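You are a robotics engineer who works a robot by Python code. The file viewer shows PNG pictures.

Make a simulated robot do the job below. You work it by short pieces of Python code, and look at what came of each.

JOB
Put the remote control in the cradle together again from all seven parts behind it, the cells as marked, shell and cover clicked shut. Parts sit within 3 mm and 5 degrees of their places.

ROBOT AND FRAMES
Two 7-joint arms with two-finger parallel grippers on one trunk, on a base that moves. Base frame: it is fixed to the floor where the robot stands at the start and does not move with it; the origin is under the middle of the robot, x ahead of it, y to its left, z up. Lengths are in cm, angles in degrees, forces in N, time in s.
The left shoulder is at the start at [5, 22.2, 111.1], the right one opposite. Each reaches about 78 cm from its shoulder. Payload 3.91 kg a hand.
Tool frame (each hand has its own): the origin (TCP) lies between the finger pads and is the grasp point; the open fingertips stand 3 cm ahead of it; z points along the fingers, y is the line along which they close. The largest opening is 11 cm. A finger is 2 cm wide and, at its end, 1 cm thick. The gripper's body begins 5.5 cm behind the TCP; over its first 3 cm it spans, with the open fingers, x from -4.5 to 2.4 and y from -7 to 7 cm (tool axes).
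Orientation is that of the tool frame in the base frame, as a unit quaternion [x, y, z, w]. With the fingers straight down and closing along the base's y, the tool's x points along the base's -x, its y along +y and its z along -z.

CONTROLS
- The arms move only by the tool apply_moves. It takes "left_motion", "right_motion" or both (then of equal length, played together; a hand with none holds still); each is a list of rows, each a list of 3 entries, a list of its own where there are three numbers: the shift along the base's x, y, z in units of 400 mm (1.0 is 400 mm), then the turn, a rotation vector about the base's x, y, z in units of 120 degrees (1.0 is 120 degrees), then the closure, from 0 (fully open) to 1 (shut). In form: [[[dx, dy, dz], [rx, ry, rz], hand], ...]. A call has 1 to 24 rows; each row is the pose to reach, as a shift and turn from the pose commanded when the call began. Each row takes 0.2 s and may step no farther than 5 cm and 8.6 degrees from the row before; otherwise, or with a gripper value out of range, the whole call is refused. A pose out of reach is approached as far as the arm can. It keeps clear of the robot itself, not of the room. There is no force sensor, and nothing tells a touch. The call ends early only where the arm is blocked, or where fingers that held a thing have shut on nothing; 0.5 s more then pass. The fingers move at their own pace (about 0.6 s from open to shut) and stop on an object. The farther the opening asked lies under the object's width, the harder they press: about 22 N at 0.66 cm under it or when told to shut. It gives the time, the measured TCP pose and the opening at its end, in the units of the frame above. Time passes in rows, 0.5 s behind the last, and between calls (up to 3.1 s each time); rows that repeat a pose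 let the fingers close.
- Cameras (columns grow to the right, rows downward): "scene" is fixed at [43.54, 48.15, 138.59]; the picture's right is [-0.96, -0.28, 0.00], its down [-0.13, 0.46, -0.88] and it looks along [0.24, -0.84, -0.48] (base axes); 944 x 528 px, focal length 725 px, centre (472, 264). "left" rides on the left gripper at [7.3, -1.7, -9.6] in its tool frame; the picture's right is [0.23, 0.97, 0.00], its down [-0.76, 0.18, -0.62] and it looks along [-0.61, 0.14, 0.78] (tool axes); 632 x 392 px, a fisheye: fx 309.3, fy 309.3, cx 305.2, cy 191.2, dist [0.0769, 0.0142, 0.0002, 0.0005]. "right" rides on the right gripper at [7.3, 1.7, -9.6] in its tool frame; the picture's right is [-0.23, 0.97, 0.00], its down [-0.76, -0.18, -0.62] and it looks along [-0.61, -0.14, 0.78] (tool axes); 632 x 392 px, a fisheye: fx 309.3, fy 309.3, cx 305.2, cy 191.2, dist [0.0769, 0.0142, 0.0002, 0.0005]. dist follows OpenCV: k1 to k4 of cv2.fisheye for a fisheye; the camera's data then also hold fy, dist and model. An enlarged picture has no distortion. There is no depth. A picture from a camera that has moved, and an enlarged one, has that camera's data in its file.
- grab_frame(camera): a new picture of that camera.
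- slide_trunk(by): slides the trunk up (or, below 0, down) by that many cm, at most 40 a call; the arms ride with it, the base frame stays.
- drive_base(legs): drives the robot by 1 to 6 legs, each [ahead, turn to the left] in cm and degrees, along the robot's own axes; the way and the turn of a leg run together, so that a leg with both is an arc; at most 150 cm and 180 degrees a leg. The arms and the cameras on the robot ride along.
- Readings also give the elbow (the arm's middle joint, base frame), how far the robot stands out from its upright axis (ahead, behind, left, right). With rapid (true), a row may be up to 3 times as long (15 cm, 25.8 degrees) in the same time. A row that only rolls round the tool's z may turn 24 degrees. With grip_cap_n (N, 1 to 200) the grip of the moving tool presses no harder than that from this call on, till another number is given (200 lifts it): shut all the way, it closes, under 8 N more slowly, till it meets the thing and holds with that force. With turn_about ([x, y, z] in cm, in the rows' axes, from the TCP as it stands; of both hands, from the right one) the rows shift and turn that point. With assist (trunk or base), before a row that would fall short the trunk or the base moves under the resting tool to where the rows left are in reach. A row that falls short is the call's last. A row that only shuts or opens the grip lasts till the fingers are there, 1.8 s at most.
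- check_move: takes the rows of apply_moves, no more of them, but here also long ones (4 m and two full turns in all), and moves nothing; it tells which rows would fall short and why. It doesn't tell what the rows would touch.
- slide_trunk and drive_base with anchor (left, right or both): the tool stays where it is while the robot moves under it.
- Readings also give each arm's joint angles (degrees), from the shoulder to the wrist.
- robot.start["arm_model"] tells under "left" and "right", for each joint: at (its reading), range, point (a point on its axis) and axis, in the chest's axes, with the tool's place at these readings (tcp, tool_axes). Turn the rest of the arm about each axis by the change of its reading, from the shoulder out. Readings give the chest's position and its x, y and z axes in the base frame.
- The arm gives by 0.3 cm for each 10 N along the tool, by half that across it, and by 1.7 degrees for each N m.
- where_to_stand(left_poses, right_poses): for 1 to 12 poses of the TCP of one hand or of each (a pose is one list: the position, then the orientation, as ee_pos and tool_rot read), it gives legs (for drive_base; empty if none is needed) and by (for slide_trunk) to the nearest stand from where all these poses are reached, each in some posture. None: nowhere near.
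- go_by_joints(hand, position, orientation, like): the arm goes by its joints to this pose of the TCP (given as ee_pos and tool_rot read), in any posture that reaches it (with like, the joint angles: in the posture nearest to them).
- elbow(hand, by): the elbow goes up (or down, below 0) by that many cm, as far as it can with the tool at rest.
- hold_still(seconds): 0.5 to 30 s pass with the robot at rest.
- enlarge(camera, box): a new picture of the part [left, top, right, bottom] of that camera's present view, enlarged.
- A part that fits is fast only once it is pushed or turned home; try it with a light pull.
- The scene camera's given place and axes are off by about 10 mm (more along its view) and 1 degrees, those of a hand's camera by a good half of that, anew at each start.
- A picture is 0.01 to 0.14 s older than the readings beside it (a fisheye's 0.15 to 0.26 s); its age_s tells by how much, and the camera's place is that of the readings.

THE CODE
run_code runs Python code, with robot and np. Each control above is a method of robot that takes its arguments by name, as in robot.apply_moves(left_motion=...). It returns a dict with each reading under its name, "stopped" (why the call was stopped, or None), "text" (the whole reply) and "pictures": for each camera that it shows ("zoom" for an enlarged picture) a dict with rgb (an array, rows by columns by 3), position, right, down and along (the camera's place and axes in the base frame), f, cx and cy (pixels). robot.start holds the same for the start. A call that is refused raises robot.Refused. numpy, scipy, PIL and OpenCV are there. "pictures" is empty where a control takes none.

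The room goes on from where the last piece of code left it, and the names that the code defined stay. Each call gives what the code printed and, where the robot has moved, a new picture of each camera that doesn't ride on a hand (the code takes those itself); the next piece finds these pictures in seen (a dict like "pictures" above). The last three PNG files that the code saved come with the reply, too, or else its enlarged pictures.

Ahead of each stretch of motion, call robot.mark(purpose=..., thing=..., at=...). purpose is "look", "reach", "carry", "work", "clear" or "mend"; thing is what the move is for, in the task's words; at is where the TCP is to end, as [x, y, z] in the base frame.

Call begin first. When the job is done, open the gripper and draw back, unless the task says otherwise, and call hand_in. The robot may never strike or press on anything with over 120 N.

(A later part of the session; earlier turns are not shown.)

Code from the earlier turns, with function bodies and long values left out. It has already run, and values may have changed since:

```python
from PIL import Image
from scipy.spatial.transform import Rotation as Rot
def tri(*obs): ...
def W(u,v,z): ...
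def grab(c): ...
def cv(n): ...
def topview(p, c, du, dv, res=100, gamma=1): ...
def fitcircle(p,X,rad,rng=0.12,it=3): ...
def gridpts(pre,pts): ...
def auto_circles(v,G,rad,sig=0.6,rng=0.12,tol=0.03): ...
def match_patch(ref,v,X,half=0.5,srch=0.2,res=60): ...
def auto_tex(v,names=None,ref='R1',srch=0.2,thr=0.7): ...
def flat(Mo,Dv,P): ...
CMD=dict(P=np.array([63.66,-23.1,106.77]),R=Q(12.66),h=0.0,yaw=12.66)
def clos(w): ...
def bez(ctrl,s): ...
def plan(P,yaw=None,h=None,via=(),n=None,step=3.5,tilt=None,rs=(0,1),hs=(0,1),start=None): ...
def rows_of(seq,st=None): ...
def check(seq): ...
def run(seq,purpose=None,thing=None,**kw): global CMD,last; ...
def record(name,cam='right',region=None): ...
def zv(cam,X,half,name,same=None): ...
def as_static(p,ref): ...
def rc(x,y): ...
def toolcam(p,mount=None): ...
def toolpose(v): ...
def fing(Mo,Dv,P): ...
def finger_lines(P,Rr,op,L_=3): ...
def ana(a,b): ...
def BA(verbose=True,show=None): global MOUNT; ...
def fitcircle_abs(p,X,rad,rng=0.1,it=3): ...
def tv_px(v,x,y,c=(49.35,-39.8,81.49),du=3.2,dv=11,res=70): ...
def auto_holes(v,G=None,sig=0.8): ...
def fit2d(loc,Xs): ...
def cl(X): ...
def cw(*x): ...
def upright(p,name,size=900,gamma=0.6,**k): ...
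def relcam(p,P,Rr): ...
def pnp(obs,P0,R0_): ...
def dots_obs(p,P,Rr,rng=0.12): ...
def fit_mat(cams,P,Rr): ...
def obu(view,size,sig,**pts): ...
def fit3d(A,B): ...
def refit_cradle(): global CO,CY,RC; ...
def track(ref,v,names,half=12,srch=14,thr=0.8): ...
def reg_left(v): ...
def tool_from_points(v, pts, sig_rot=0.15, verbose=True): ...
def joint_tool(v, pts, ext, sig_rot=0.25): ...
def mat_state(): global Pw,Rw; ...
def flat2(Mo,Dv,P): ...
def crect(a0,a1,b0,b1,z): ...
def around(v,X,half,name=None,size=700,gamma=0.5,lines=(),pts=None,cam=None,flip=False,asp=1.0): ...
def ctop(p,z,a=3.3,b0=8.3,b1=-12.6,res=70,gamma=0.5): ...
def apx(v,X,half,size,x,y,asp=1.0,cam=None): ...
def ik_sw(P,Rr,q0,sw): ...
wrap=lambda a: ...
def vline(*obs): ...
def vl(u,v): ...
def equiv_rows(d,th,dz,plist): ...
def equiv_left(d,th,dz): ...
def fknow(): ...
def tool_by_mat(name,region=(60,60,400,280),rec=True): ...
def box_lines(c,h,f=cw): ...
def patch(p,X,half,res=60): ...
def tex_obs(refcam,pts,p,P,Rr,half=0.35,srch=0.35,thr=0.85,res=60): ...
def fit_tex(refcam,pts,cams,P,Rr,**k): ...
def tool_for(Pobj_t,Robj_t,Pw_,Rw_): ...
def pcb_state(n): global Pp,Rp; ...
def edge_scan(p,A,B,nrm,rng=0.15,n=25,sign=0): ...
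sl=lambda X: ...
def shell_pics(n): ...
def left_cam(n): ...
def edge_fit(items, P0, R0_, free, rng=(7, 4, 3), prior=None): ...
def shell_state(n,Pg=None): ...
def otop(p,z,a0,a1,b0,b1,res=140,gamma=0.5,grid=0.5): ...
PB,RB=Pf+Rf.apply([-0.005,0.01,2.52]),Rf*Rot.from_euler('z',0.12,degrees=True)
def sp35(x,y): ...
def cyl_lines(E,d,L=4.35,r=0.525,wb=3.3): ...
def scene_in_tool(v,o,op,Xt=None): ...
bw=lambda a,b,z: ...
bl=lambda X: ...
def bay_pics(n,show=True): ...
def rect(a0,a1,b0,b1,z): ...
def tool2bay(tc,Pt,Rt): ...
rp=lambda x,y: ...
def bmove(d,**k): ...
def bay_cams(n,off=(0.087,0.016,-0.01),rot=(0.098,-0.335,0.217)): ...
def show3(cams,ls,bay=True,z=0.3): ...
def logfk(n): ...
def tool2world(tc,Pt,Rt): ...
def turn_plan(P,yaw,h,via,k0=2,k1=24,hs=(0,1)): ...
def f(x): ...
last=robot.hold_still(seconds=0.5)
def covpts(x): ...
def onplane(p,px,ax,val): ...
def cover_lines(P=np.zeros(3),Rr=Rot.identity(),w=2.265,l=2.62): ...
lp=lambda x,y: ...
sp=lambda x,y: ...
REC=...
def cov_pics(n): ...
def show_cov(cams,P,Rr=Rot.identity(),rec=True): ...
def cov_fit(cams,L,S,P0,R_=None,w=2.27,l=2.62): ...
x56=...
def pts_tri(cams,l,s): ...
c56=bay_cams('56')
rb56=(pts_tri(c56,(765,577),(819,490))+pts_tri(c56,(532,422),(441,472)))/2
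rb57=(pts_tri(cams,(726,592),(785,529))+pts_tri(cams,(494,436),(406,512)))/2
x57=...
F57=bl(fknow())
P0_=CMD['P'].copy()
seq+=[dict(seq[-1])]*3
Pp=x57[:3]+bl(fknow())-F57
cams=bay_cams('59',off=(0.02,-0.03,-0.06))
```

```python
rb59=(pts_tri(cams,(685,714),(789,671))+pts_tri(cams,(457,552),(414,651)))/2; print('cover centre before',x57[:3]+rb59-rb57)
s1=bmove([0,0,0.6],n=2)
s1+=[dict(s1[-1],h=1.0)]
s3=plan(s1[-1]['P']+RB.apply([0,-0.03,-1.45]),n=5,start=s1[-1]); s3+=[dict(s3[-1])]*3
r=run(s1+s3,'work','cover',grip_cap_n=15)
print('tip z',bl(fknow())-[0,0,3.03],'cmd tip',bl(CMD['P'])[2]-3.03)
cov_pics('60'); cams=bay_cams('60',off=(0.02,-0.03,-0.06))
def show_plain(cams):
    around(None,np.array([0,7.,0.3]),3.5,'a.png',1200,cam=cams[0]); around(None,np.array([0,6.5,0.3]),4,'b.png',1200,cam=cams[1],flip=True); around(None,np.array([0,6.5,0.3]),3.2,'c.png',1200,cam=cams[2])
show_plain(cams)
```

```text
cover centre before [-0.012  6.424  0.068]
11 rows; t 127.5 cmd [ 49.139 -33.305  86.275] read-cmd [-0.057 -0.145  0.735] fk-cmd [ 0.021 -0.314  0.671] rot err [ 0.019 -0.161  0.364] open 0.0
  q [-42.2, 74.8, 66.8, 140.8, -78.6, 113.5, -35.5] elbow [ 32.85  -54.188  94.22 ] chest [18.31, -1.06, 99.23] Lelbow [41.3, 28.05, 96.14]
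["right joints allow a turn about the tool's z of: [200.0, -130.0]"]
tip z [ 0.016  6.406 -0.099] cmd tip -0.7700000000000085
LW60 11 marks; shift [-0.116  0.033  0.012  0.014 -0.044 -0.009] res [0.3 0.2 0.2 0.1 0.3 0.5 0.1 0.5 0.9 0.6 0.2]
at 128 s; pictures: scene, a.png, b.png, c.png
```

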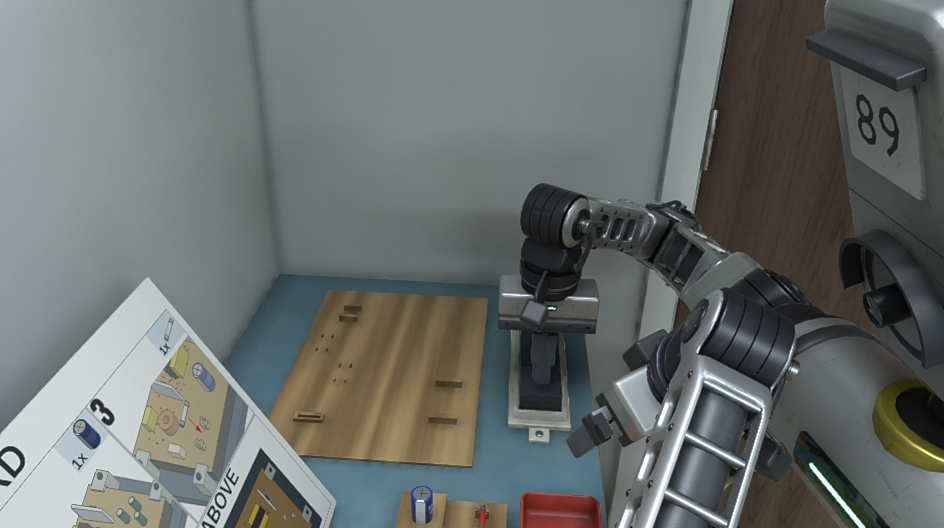

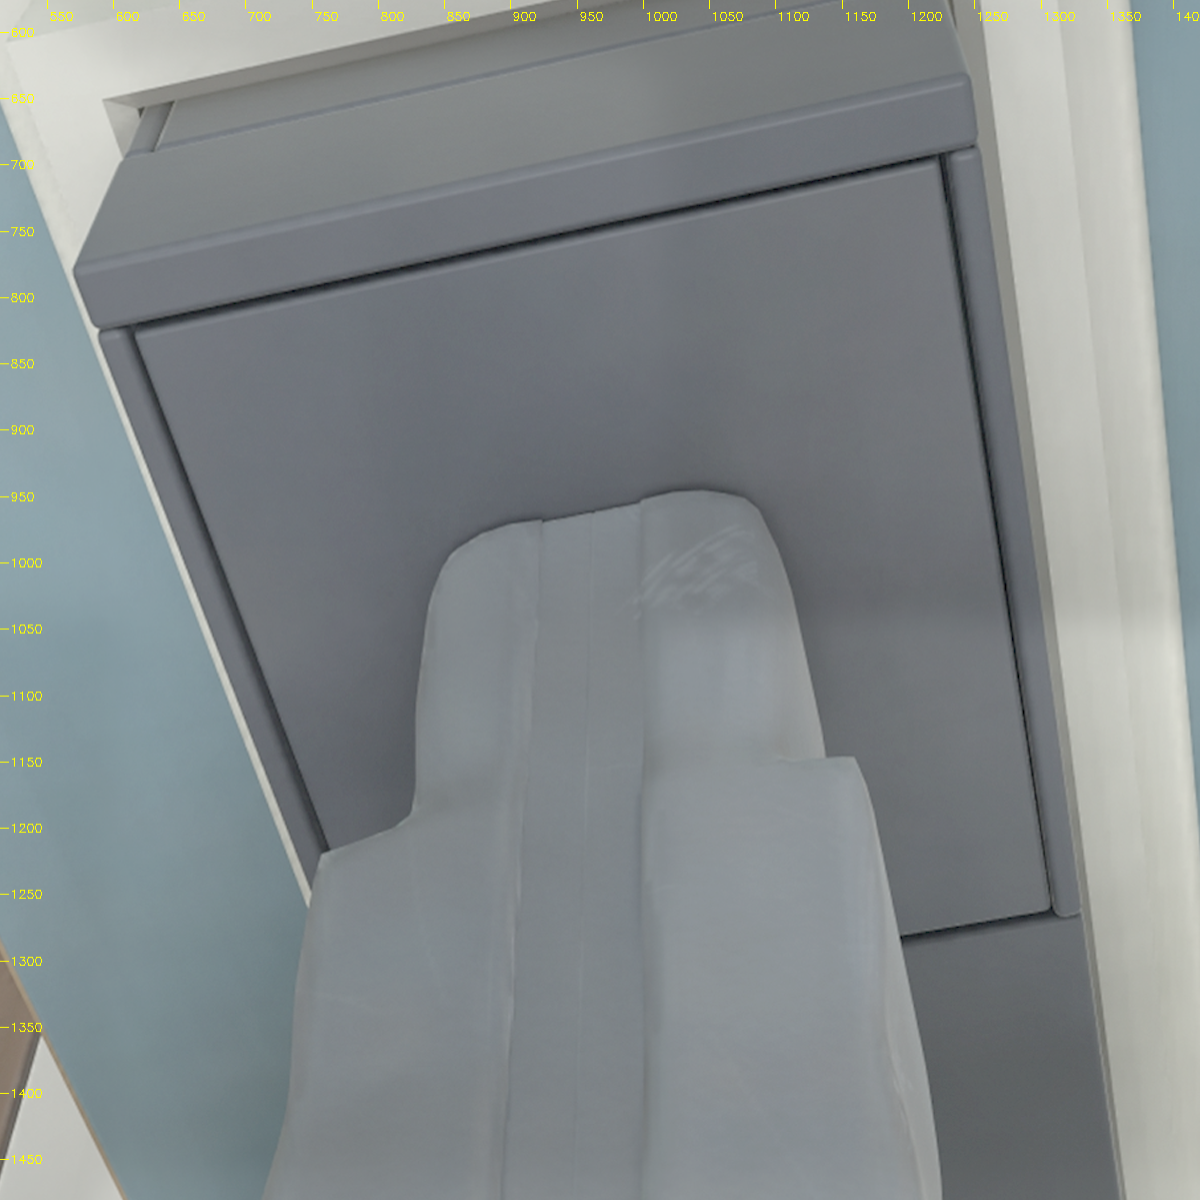

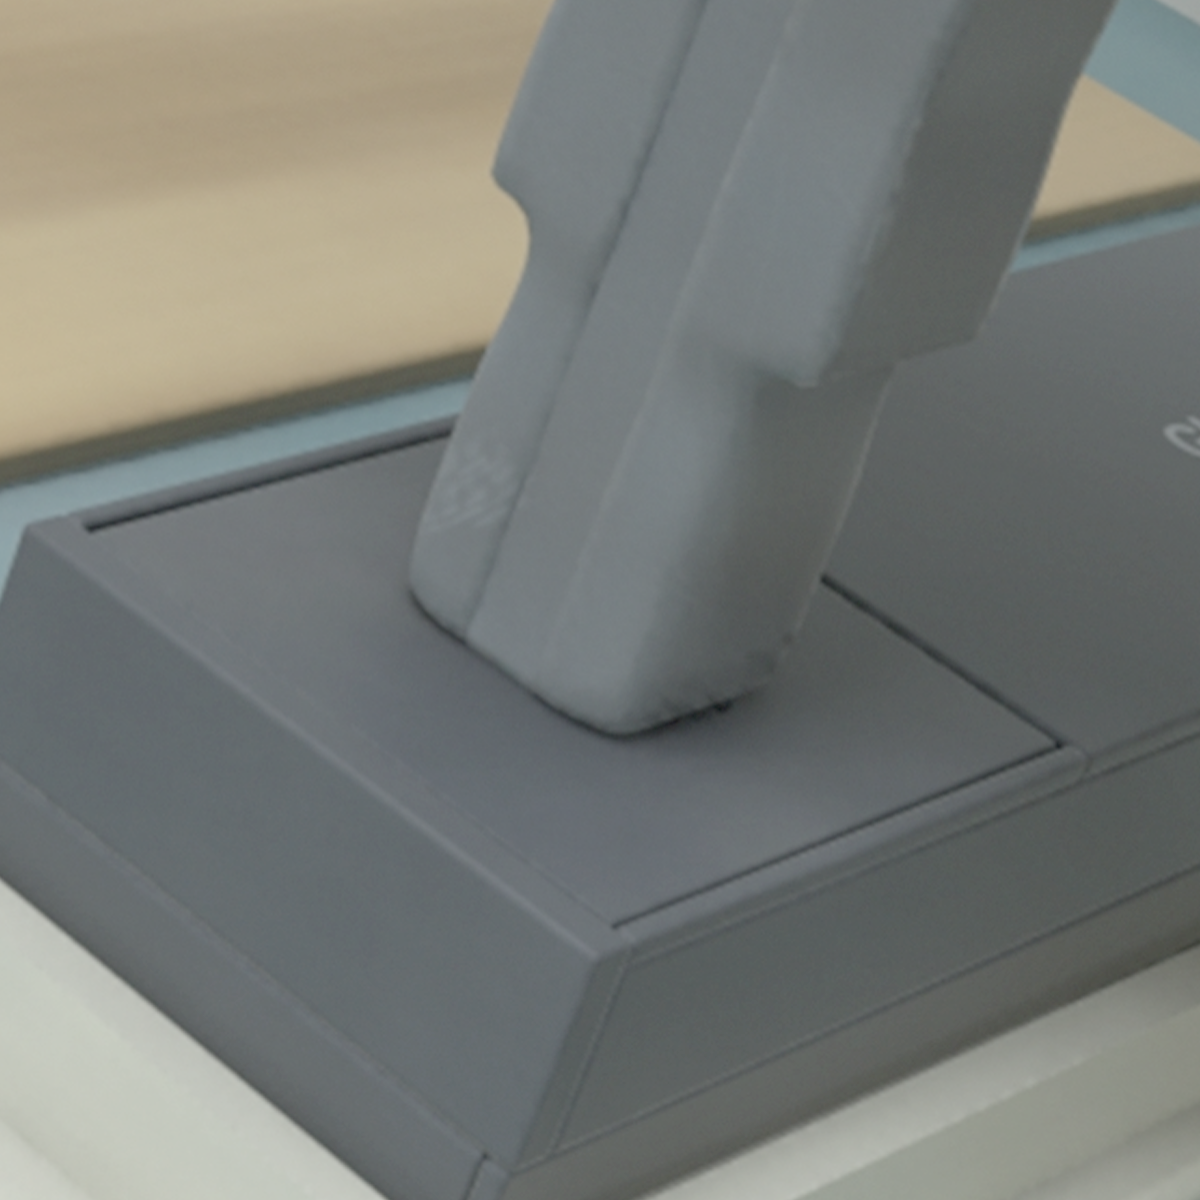

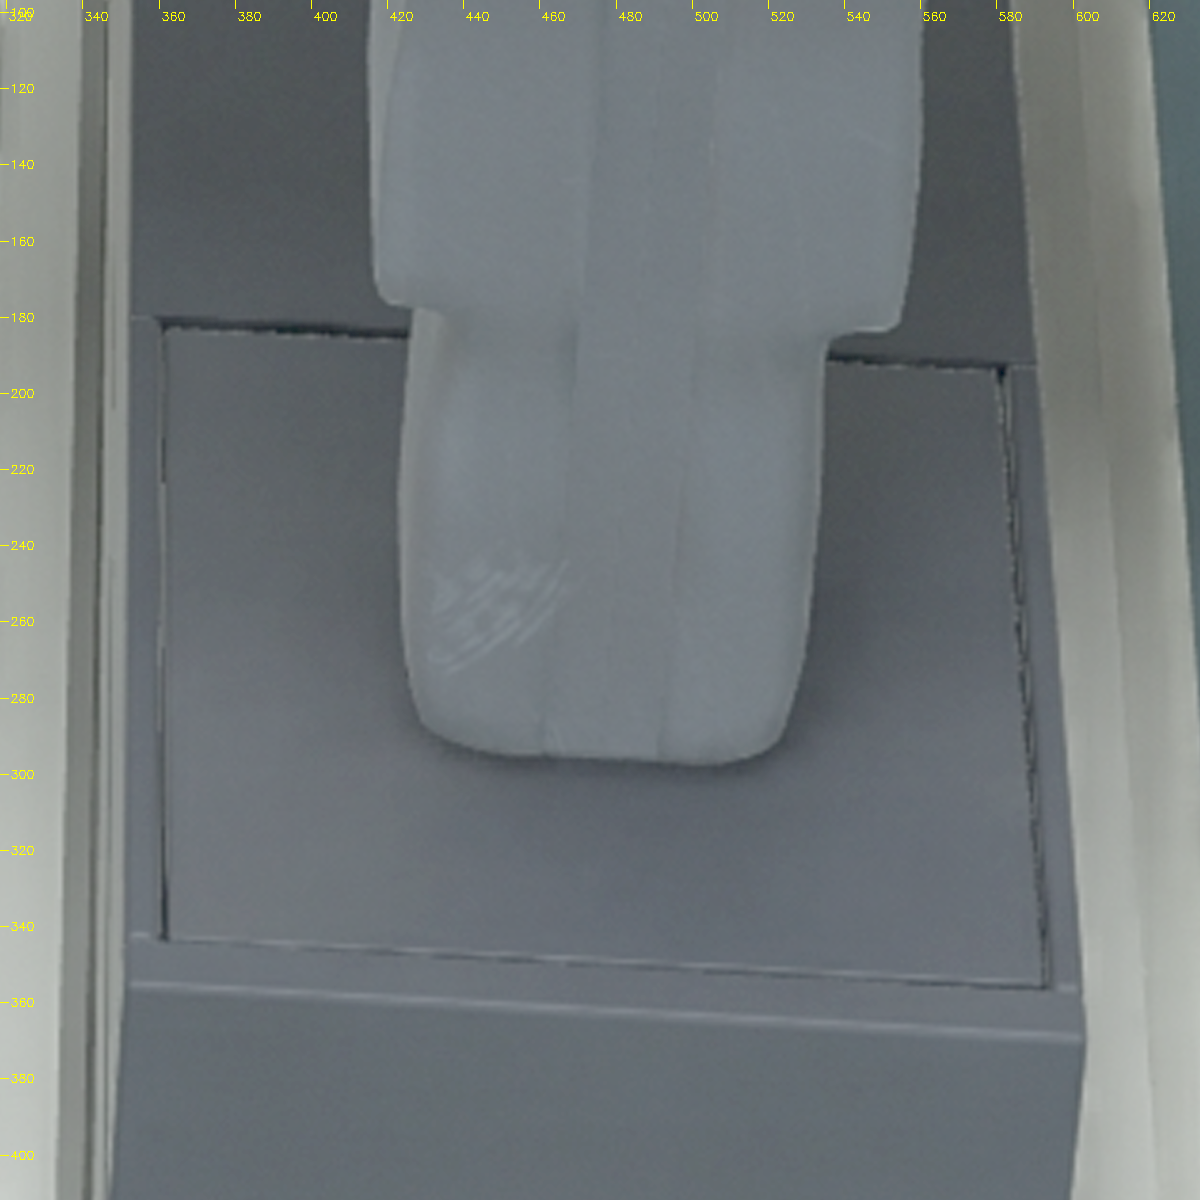

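```python
seq=plan(CMD['P']+[0,0,11],h=0.0,n=7,hs=(0.3,0.9)); seq+=[dict(seq[-1])]*2
r=run(seq,'clear','cover')
cov_pics('61'); cams=bay_cams('61',off=(0.02,-0.03,-0.06)); show_plain(cams)
```

```text
NOT RUN: right hand would fall short: row 5, 6, 7, 8, 9 (row 5: joint 1, 6 at its end (1 is at the shoulder); short by 2.1 cm and 0.0 degrees; another posture of the arm reaches the last pose; with assist the robot looks for a place from which the rows are in reach)
LW61 11 marks; shift [-0.117  0.033  0.012  0.014 -0.046 -0.01 ] res [0.3 0.2 0.2 0.  0.3 0.5 0.1 0.5 0.9 0.5 0.2]
at 128 s; pictures: scene, a.png, b.png, c.png
```

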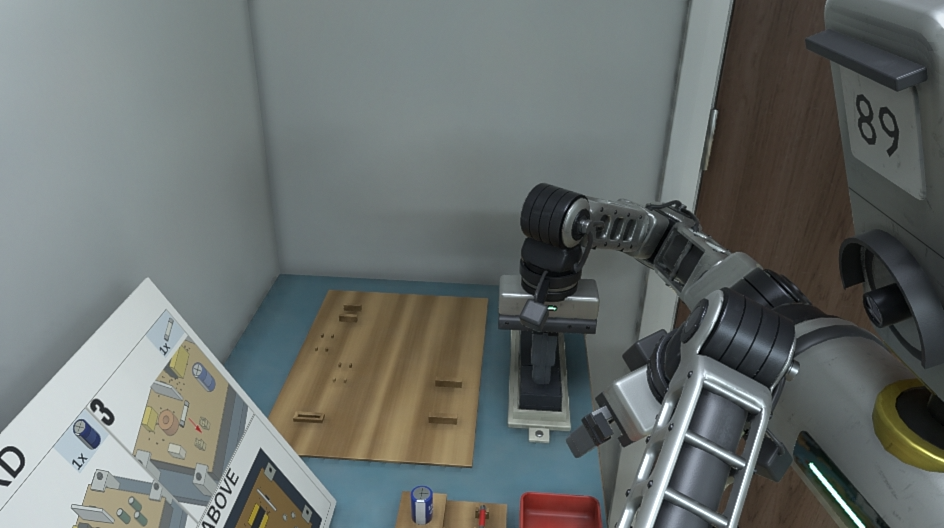

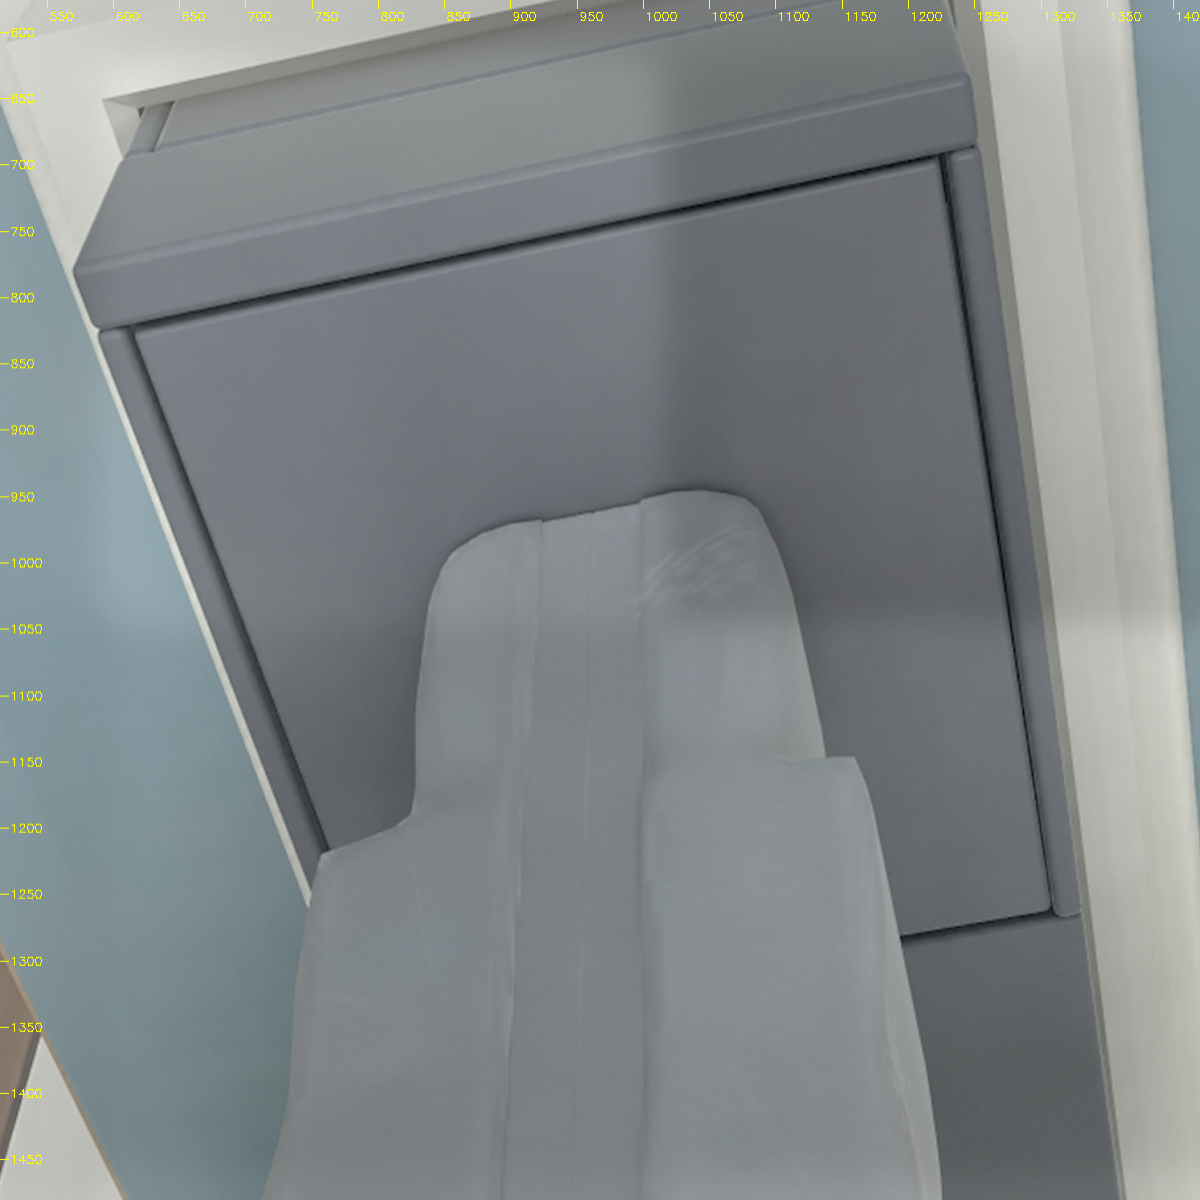

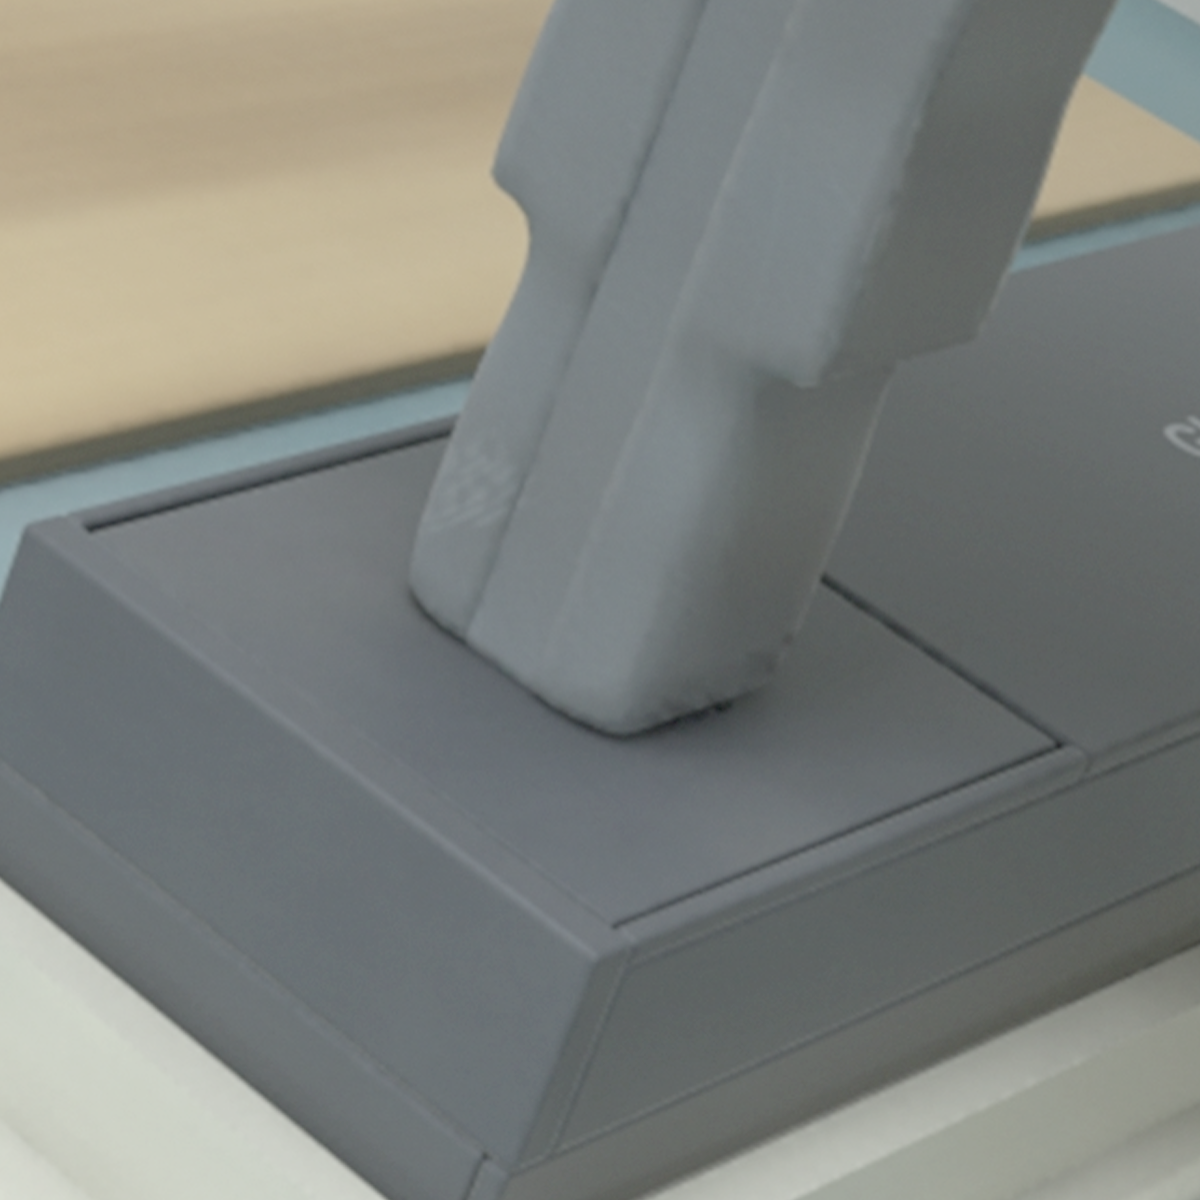

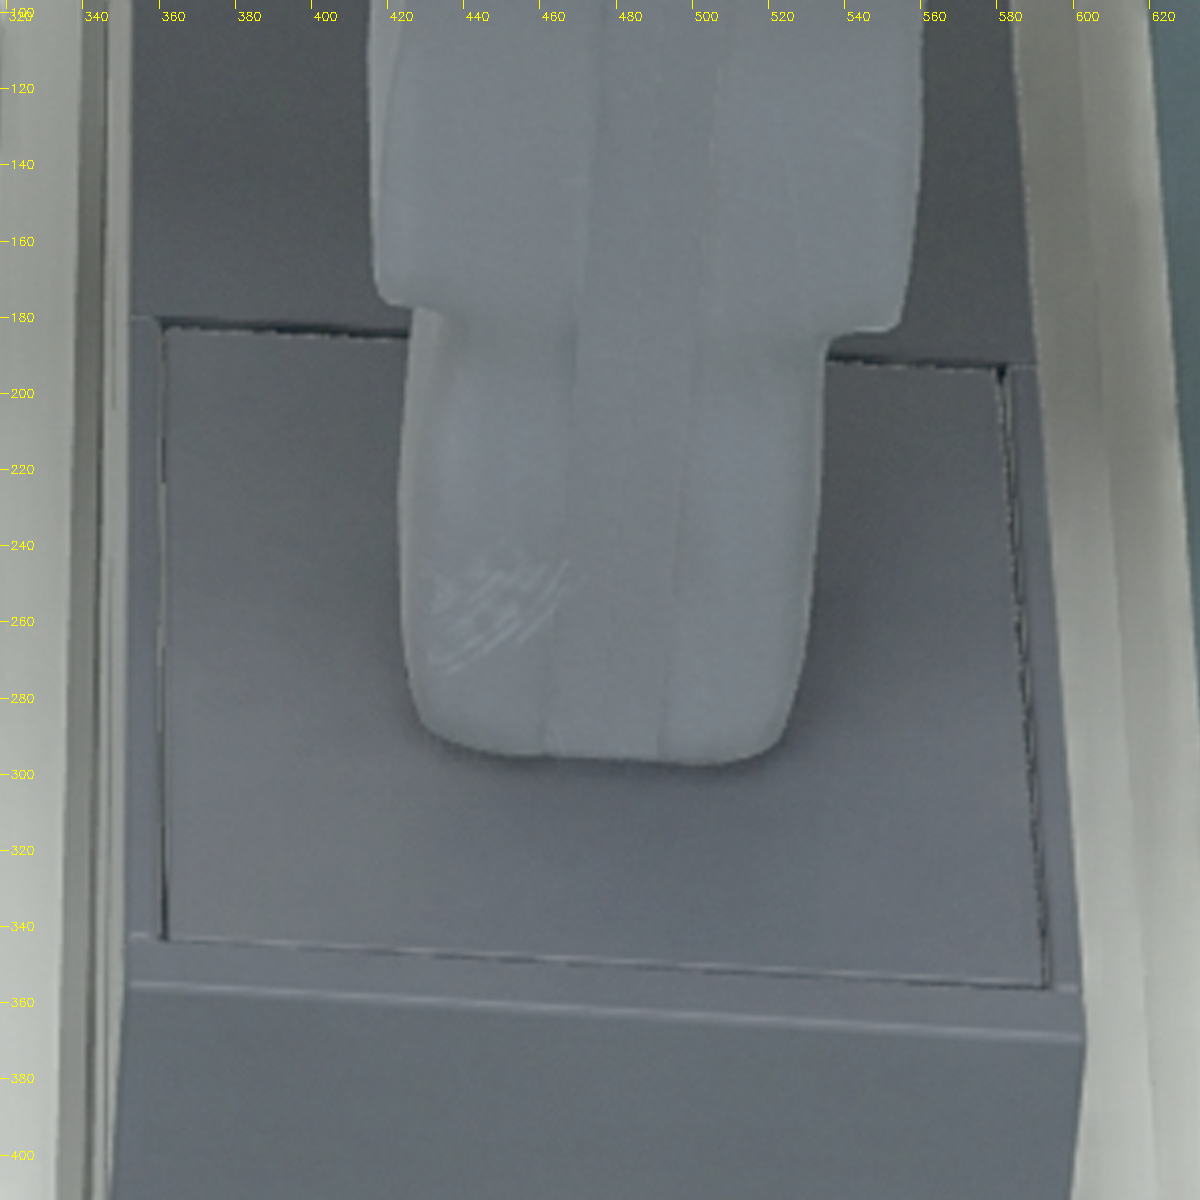

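```python
for d in([10,0,9],[11,0,8],[12,0,7],[12,0,6]):
    seq=plan(CMD['P']+W(*d),h=0.0,via=[CMD['P']+[0,0,4],CMD['P']+[0,0,4.5]],n=8,hs=(0.3,0.9)); seq+=[dict(seq[-1])]*2
    c=check(seq); print(d,c)
    if 'every row is in reach' in c: break
r=run(seq,'clear','cover')
p=zv('left',bw(0,6.3,0),36,'L62'); q=zv('scene',bw(0,6.3,0),44,'S62','S2')
cams=(None,relcam(left_cam('62'),PB,RB),relcam(cv('S62'),PB,RB))
around(None,np.array([0,6.5,0.3]),4,'b.png',1200,cam=cams[1],flip=True); around(None,np.array([0,6.5,0.3]),3.2,'c.png',1200,cam=cams[2])
p=zv('left',cw(0,-1,1.5),68,'L62w'); upright(p,'a.png',1200)
```

```text
[10, 0, 9] every row is in reach
10 rows; t 129.7 cmd [ 59.139 -33.305  95.275] read-cmd [-0.006 -0.256 -0.125] fk-cmd [ 0.009 -0.253 -0.085] rot err [0.161 0.019 0.042] open 10.98
  q [-44.7, 97.1, 72.3, 114.0, -73.1, 112.3, -42.1] elbow [ 40.323 -52.237 102.7  ] chest [18.3, -1.07, 99.06] Lelbow [41.3, 28.05, 96.14]
["right joints allow a turn about the tool's z of: [210.0, -130.0]"]
LW62 11 marks; shift [-0.023  0.011  0.025  0.036 -0.01  -0.023] res [0.2 0.2 0.3 0.  0.2 0.4 0.1 0.2 0.4 0.5 0.2]
at 130 s; pictures: scene, b.png, c.png, a.png
```

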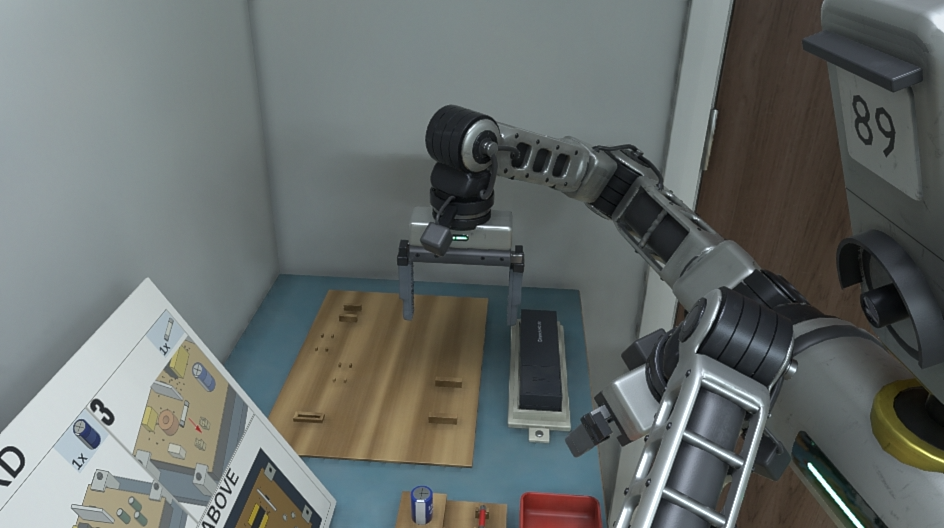

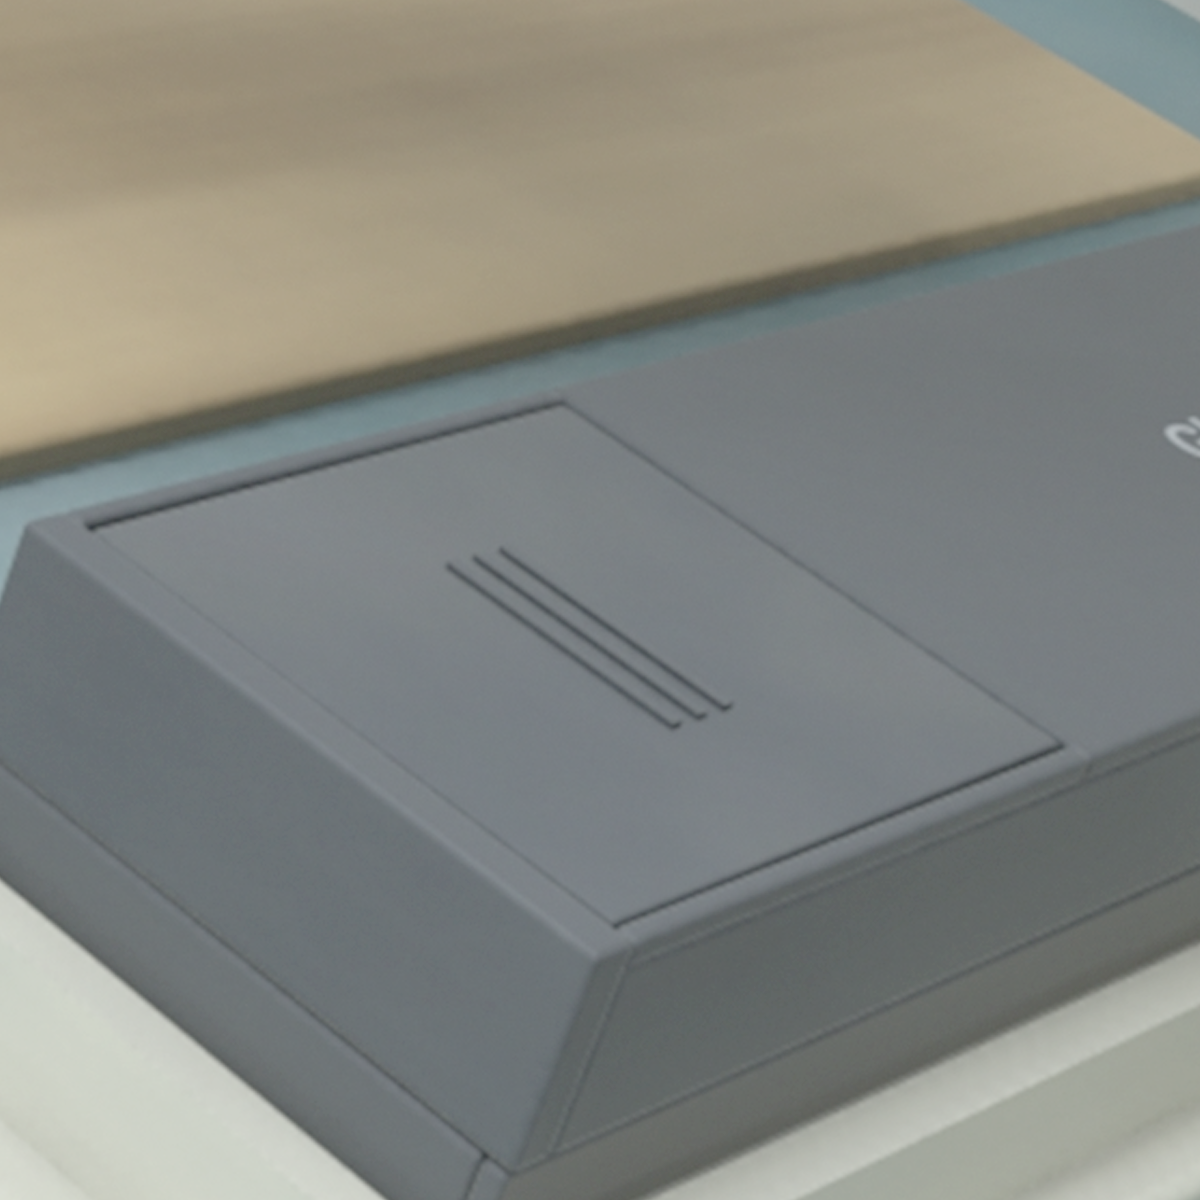

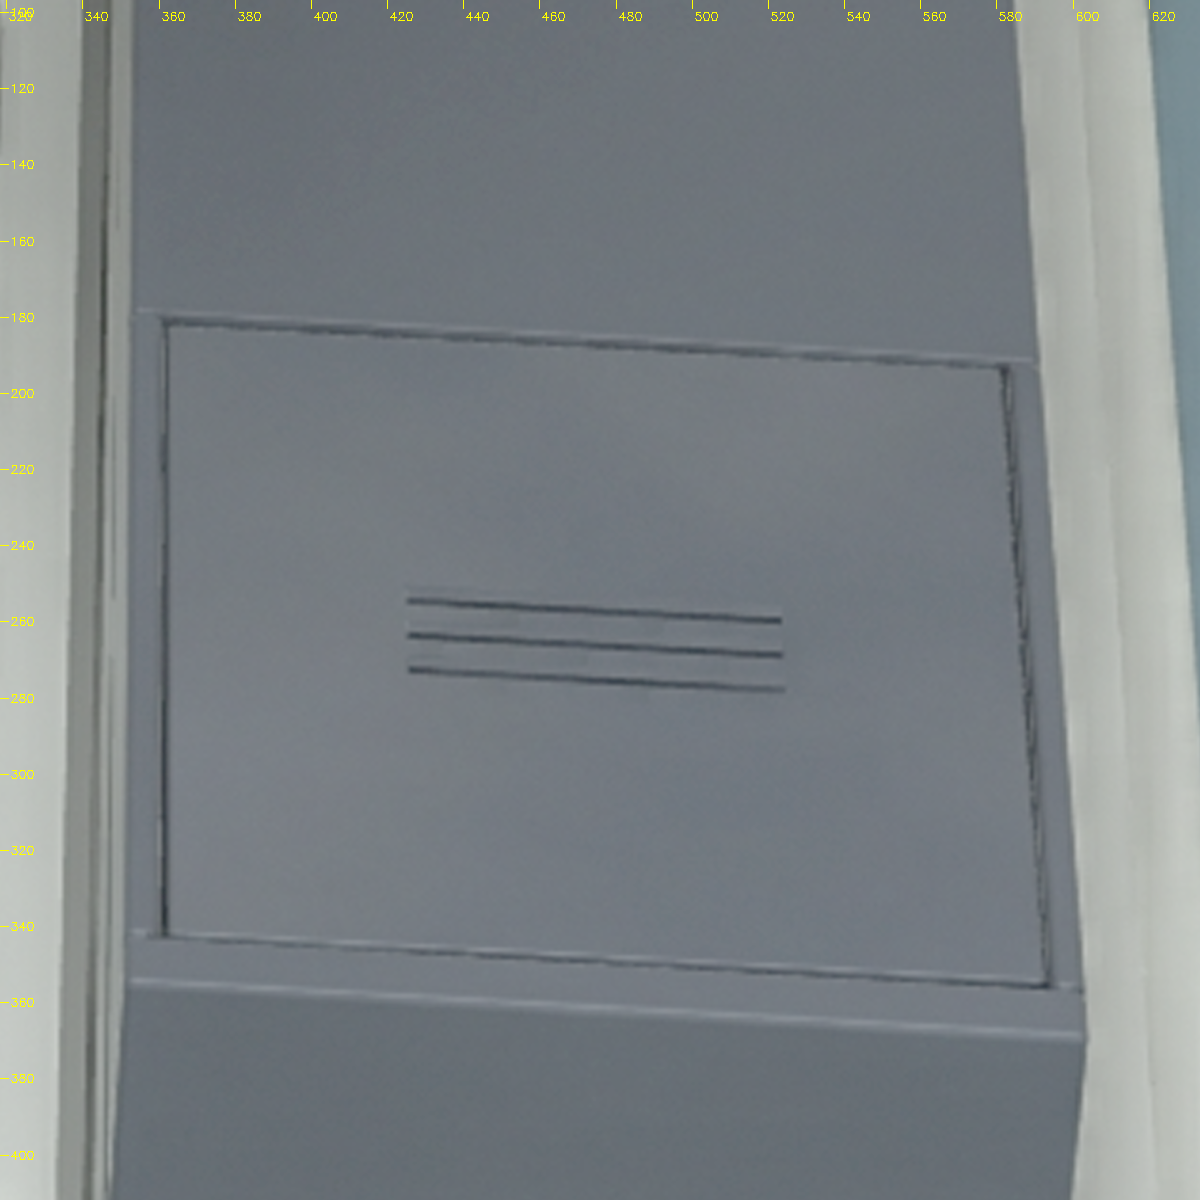

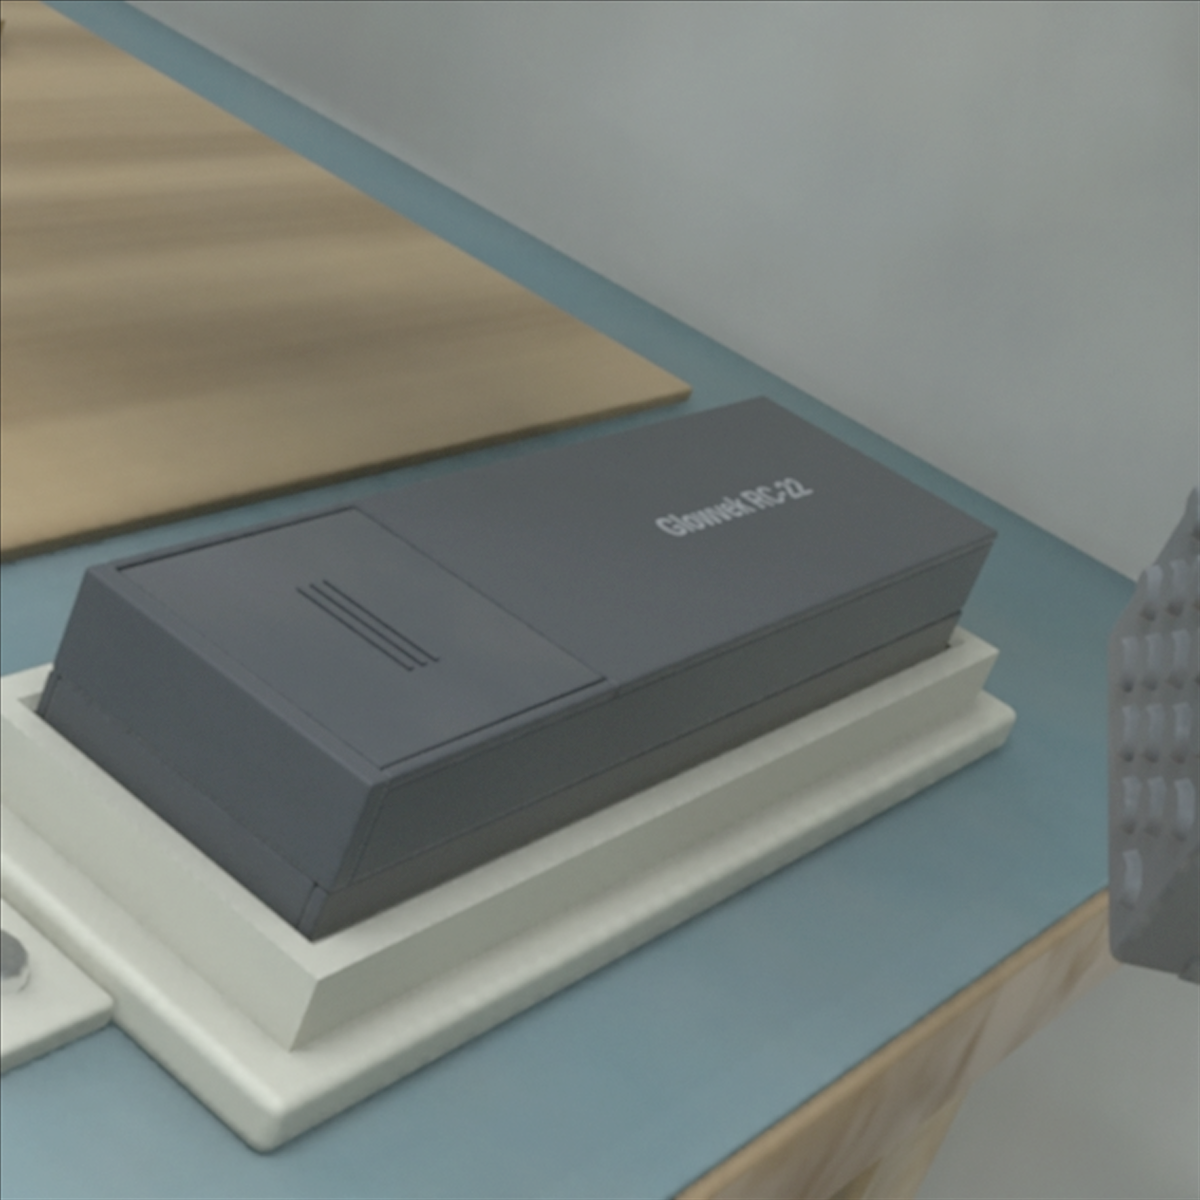

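```python
rb62=(pts_tri(cams,(676,728),(785,690))+pts_tri(cams,(448,565),(409,669)))/2; print('cover centre',x57[:3]+rb62-rb57,'recess',REC.mean(0))
print('left tcp in bay frame',bl(np.array(last['left_ee_pos'])),'right',bl(np.array(last['right_ee_pos'])),last['left_opening'],last['right_opening'])
Image.fromarray(np.vstack([robot.start['pictures']['scene']['rgb'],grab('scene')['rgb']]).astype(np.uint8)).save('a.png')
```

```text
cover centre [ 0.005  6.441 -0.044] recess [ 0.014  6.427 -0.019]
left tcp in bay frame [-7.823 24.674 10.985] right [ 9.989  6.319 11.135] 10.99 10.98
at 130 s; pictures: a.png
```

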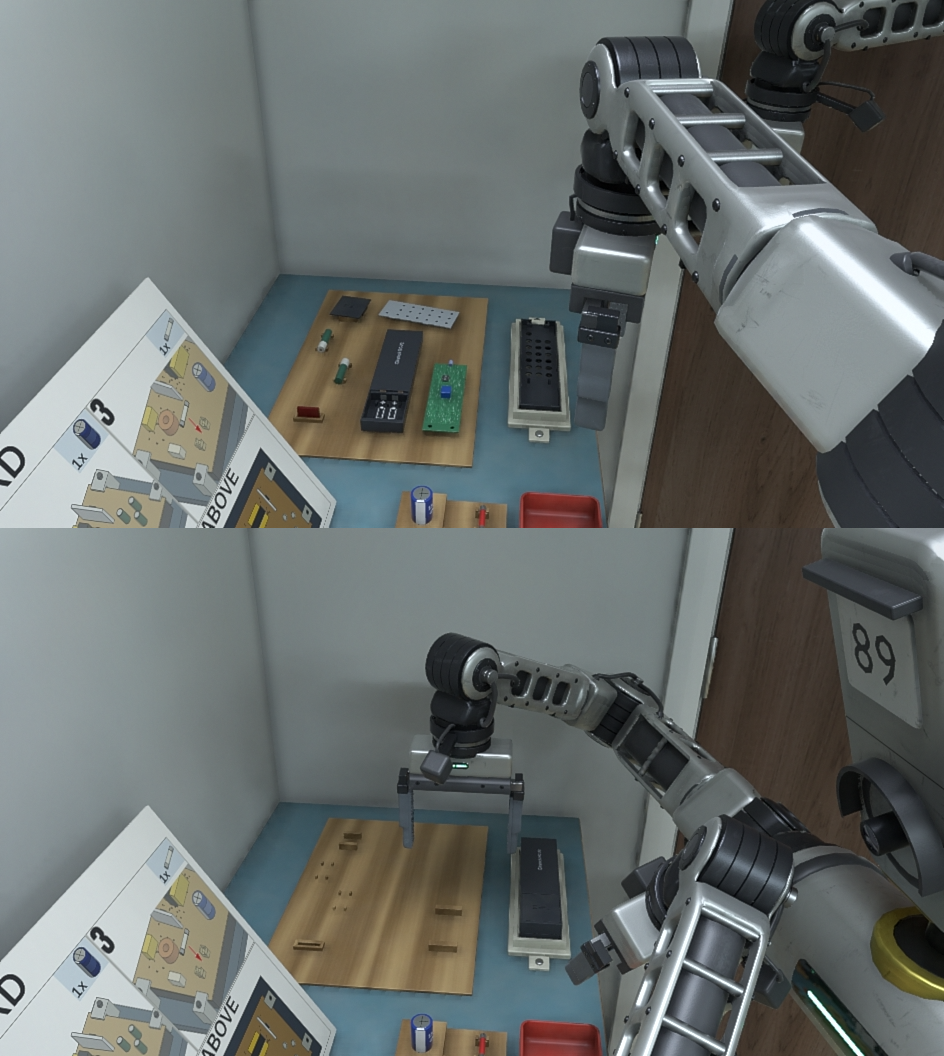

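Request:
hand_in()

```text
Handed in.
```

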